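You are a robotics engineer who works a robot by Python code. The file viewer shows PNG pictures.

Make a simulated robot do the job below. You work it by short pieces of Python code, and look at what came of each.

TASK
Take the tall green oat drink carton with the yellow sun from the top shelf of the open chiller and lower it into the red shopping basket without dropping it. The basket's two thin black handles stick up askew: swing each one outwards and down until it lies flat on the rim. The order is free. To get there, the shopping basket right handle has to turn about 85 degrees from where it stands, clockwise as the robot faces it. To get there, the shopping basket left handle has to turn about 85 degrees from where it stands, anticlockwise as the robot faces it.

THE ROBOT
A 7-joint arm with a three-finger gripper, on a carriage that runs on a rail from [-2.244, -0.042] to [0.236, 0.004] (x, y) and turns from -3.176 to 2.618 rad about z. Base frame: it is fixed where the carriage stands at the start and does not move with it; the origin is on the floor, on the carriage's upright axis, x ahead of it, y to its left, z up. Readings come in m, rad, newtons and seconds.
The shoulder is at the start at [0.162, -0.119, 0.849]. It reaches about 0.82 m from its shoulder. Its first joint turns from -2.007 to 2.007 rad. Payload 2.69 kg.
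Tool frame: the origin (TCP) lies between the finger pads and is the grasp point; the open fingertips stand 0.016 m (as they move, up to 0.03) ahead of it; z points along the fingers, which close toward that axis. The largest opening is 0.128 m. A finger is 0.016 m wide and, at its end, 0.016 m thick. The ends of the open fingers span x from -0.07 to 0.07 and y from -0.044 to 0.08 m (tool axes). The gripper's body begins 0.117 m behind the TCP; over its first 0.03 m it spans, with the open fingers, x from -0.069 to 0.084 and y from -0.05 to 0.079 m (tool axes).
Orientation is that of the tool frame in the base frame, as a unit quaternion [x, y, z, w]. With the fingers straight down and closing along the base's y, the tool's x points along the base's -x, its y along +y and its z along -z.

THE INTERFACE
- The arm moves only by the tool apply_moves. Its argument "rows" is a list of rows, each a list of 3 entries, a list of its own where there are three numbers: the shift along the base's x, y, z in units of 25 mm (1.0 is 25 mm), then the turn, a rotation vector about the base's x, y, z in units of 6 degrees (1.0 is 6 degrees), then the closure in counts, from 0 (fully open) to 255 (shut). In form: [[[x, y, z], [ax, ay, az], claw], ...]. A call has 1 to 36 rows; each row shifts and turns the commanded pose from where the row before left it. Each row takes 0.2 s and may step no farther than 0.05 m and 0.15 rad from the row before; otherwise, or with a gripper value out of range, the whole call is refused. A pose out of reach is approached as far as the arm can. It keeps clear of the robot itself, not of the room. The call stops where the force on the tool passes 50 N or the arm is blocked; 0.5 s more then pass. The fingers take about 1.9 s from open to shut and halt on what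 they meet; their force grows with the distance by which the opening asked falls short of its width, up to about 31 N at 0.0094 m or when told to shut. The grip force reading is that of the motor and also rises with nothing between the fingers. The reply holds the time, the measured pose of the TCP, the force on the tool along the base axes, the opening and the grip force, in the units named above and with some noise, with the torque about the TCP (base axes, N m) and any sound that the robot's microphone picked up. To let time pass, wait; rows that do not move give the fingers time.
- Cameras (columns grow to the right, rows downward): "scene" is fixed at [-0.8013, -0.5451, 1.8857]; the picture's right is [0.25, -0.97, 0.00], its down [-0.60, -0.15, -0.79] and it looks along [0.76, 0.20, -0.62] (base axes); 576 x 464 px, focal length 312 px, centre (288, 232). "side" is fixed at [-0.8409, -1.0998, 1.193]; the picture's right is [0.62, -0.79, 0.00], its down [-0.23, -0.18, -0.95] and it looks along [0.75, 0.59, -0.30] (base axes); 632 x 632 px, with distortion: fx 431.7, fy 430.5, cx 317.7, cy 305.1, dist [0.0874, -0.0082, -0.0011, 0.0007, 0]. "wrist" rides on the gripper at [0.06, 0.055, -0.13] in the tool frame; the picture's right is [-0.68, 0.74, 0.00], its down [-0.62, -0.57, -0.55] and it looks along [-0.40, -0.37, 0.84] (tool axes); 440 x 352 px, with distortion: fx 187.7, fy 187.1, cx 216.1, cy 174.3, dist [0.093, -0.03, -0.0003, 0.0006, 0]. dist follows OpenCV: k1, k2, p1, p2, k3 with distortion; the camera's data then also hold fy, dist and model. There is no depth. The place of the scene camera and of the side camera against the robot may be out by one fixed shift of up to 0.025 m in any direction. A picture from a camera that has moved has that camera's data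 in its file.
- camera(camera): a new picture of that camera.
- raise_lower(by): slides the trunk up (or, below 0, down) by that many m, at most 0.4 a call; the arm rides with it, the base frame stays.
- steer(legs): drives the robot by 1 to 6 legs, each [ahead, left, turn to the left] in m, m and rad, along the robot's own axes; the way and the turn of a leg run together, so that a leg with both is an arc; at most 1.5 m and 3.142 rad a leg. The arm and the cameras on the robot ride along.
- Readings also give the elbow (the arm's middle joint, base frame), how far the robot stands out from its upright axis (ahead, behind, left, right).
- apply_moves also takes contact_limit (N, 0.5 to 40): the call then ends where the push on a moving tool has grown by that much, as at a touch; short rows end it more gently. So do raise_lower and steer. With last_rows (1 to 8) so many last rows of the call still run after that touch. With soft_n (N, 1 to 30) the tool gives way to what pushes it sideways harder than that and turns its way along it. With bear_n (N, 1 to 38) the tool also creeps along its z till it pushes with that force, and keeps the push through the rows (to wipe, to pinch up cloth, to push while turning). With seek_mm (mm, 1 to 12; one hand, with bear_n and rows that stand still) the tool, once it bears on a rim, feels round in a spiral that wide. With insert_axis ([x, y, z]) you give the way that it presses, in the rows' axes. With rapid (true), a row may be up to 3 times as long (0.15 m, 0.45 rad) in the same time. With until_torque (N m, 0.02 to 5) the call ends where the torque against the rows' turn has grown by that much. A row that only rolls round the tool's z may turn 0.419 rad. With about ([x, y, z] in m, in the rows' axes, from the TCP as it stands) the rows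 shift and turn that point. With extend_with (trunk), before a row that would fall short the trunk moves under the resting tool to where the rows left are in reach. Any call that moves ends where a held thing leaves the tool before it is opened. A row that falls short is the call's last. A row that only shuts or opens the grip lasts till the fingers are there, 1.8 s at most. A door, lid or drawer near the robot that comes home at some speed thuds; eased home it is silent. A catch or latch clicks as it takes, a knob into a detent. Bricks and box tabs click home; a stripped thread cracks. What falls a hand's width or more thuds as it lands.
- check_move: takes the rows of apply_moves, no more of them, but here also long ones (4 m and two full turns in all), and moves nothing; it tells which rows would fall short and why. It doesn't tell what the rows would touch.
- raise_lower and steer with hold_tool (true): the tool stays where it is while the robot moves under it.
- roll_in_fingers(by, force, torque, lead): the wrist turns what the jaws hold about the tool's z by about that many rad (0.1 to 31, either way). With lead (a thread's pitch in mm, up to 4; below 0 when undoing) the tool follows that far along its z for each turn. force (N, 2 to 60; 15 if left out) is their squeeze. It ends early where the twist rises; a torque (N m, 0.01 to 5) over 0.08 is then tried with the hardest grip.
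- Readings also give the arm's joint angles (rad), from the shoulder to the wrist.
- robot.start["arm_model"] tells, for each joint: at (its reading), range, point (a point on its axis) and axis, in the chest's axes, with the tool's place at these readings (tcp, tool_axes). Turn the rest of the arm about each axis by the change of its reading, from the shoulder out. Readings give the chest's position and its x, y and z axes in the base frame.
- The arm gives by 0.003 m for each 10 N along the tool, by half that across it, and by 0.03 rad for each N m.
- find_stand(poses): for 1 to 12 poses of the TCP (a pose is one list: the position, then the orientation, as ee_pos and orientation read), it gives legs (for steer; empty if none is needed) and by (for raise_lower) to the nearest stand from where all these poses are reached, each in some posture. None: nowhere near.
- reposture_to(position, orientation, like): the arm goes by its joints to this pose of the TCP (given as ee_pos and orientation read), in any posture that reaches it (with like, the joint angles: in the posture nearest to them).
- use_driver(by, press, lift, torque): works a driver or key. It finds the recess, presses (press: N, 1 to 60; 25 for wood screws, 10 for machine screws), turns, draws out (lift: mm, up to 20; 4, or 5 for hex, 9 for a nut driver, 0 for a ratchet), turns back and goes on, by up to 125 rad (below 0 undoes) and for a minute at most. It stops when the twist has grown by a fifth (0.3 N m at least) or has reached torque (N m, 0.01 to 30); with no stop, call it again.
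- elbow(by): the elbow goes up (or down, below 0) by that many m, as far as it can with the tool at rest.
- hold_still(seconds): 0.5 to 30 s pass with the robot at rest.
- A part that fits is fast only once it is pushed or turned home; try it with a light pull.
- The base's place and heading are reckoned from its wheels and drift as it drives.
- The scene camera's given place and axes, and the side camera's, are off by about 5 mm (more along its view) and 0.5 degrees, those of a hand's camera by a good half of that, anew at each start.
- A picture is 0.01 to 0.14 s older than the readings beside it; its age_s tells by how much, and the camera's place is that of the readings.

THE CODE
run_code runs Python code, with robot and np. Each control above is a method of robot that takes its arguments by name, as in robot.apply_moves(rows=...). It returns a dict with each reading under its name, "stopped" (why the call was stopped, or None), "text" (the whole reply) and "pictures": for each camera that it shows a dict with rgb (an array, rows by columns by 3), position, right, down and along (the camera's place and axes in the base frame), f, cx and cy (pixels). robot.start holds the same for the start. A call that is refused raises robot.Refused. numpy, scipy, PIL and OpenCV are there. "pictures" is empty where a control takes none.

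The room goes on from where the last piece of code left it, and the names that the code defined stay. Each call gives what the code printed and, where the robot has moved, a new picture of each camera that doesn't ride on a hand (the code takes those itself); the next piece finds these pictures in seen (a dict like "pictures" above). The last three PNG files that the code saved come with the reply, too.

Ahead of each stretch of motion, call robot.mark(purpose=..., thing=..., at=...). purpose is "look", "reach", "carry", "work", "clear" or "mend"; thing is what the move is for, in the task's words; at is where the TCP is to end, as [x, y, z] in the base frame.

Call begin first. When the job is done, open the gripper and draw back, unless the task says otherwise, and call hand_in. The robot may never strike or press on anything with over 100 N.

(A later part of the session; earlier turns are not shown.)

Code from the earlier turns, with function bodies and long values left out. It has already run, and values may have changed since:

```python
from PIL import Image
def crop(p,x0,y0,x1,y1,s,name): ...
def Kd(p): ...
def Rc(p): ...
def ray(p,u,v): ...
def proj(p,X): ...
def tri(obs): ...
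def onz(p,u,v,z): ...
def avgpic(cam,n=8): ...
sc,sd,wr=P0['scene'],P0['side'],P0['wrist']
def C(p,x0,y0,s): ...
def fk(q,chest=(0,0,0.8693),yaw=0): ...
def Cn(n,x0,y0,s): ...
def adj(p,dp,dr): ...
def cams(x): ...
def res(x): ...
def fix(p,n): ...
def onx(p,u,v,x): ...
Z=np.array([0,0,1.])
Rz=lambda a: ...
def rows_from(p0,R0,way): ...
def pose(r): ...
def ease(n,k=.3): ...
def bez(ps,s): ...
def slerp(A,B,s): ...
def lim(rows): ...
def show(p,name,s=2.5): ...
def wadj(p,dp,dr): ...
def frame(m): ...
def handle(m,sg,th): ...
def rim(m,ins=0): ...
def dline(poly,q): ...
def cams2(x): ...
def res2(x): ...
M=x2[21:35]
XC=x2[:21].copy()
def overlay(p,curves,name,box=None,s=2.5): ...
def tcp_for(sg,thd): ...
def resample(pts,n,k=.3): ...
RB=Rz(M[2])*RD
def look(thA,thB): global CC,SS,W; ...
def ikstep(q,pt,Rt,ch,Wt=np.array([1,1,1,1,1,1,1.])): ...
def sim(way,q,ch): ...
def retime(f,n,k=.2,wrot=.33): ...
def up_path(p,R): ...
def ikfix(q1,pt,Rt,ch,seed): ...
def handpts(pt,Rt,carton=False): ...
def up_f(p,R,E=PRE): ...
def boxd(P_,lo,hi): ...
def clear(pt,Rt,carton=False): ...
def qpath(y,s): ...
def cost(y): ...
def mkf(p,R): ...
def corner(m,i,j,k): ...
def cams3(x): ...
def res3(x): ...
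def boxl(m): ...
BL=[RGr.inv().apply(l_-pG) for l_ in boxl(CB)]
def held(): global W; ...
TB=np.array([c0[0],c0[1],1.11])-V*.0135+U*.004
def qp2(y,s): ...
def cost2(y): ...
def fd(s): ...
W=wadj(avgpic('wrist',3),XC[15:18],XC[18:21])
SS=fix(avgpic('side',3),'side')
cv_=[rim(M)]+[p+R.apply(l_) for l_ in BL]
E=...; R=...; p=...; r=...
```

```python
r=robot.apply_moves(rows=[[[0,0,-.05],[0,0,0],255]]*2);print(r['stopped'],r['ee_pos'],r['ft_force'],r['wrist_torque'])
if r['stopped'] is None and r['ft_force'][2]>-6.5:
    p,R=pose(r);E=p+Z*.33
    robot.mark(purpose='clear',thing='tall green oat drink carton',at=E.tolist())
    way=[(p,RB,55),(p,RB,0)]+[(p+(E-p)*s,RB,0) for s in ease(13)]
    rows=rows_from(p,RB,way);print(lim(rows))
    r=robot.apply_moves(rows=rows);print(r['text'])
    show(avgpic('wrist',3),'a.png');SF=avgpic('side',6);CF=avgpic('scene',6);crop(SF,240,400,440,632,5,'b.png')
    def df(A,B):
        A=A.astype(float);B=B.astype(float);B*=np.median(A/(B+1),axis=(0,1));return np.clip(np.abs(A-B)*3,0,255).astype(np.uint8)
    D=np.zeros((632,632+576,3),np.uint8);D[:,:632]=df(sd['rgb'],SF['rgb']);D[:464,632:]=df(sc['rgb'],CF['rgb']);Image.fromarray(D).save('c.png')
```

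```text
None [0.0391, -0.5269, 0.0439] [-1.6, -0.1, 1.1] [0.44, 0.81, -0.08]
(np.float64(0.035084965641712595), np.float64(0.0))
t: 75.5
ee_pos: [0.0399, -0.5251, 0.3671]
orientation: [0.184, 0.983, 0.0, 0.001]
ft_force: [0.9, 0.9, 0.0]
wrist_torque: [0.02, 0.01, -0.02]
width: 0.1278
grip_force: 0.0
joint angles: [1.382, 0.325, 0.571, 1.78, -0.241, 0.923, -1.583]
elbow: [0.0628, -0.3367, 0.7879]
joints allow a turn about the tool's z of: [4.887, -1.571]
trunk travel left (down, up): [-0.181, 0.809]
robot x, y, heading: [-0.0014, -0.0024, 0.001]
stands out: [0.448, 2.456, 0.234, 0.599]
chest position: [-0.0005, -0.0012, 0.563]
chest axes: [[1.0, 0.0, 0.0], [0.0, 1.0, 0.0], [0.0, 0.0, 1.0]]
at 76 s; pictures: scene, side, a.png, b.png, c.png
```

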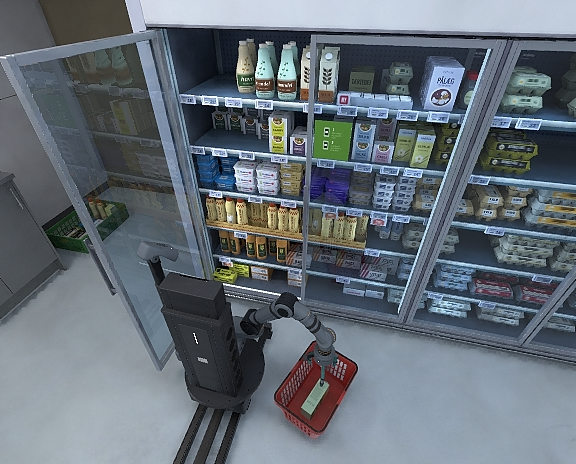

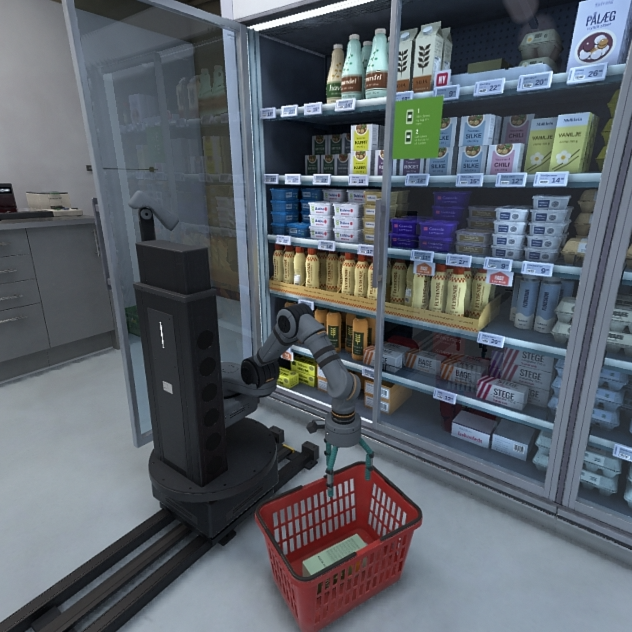

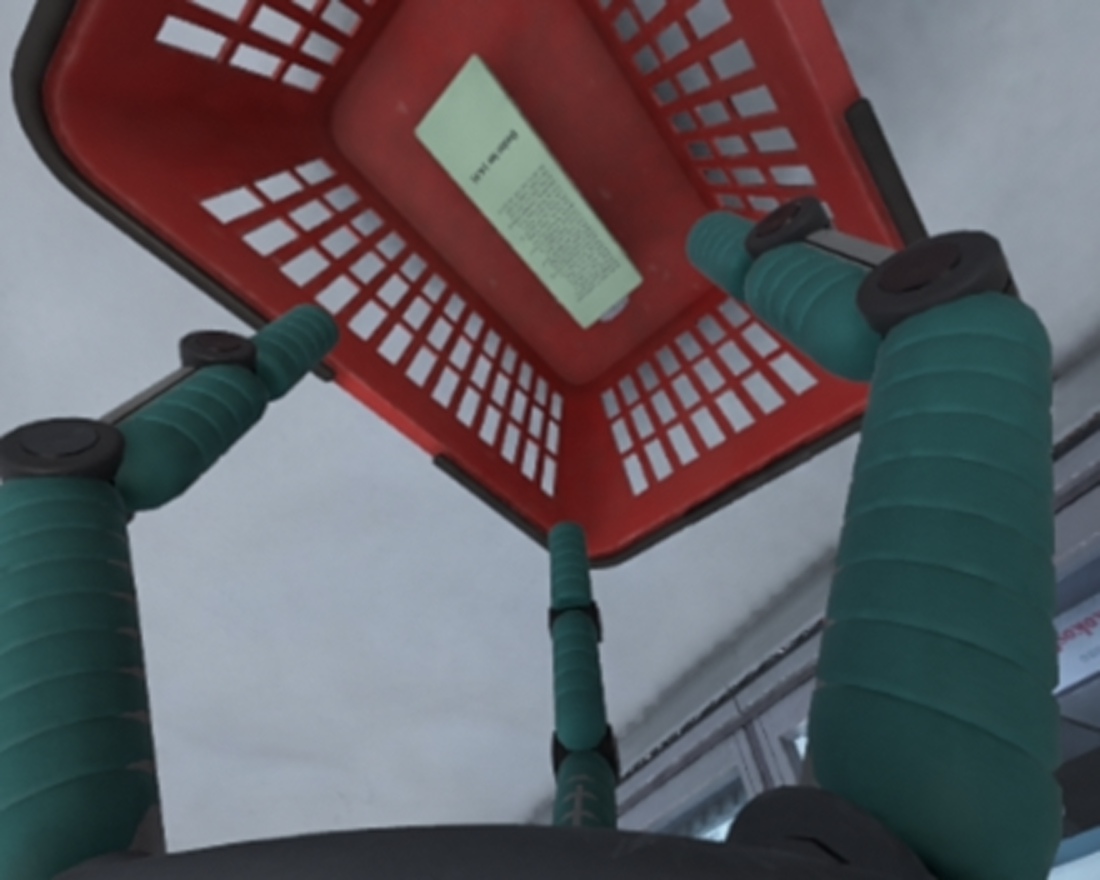

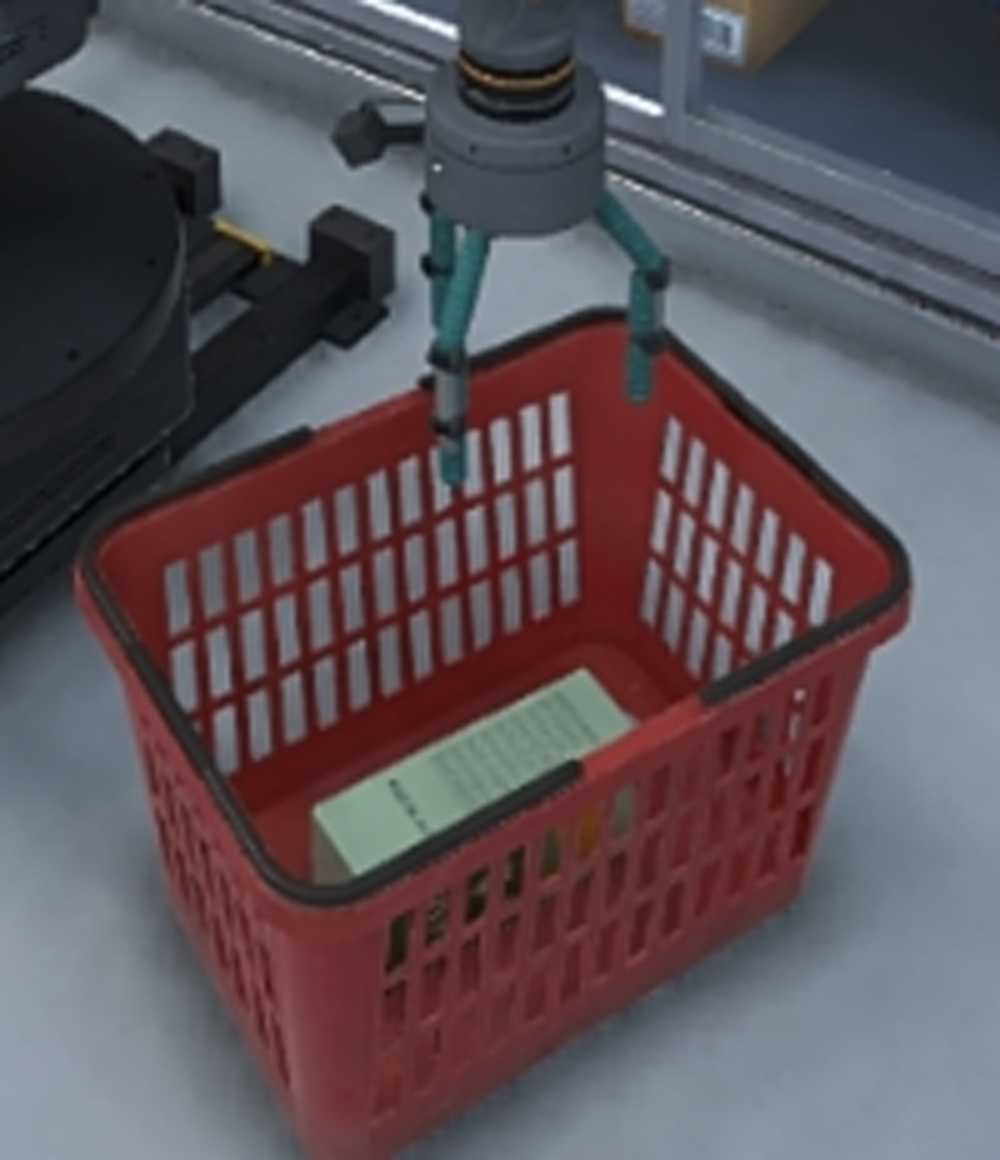

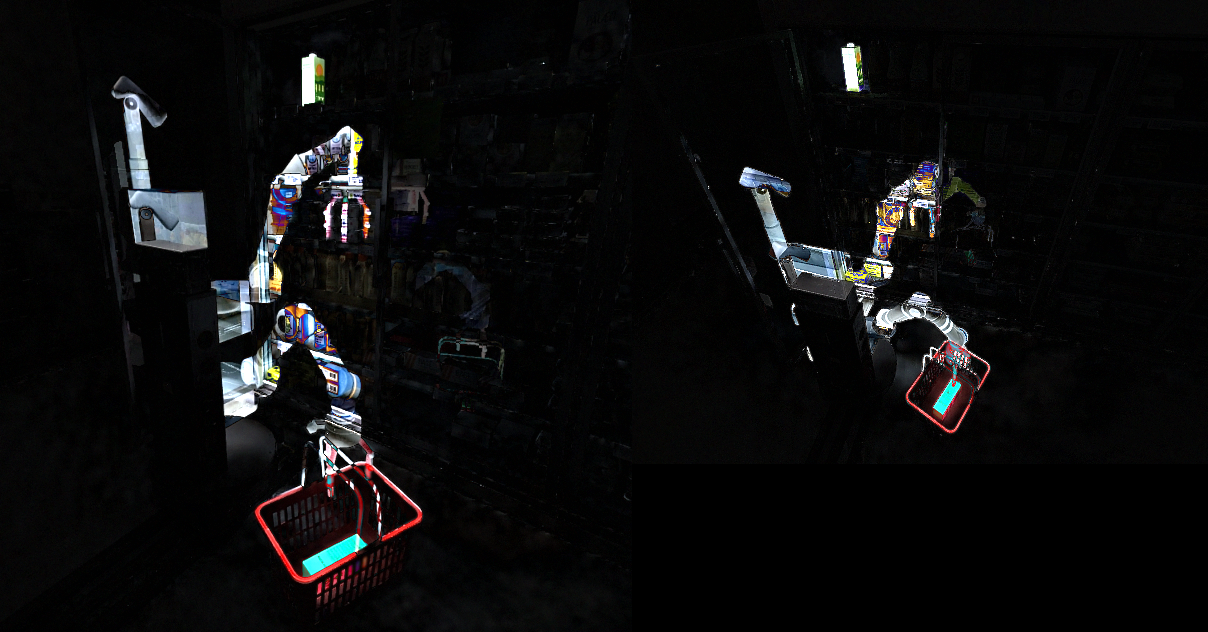

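Request:
hand_in()

```text
Handed in.
```

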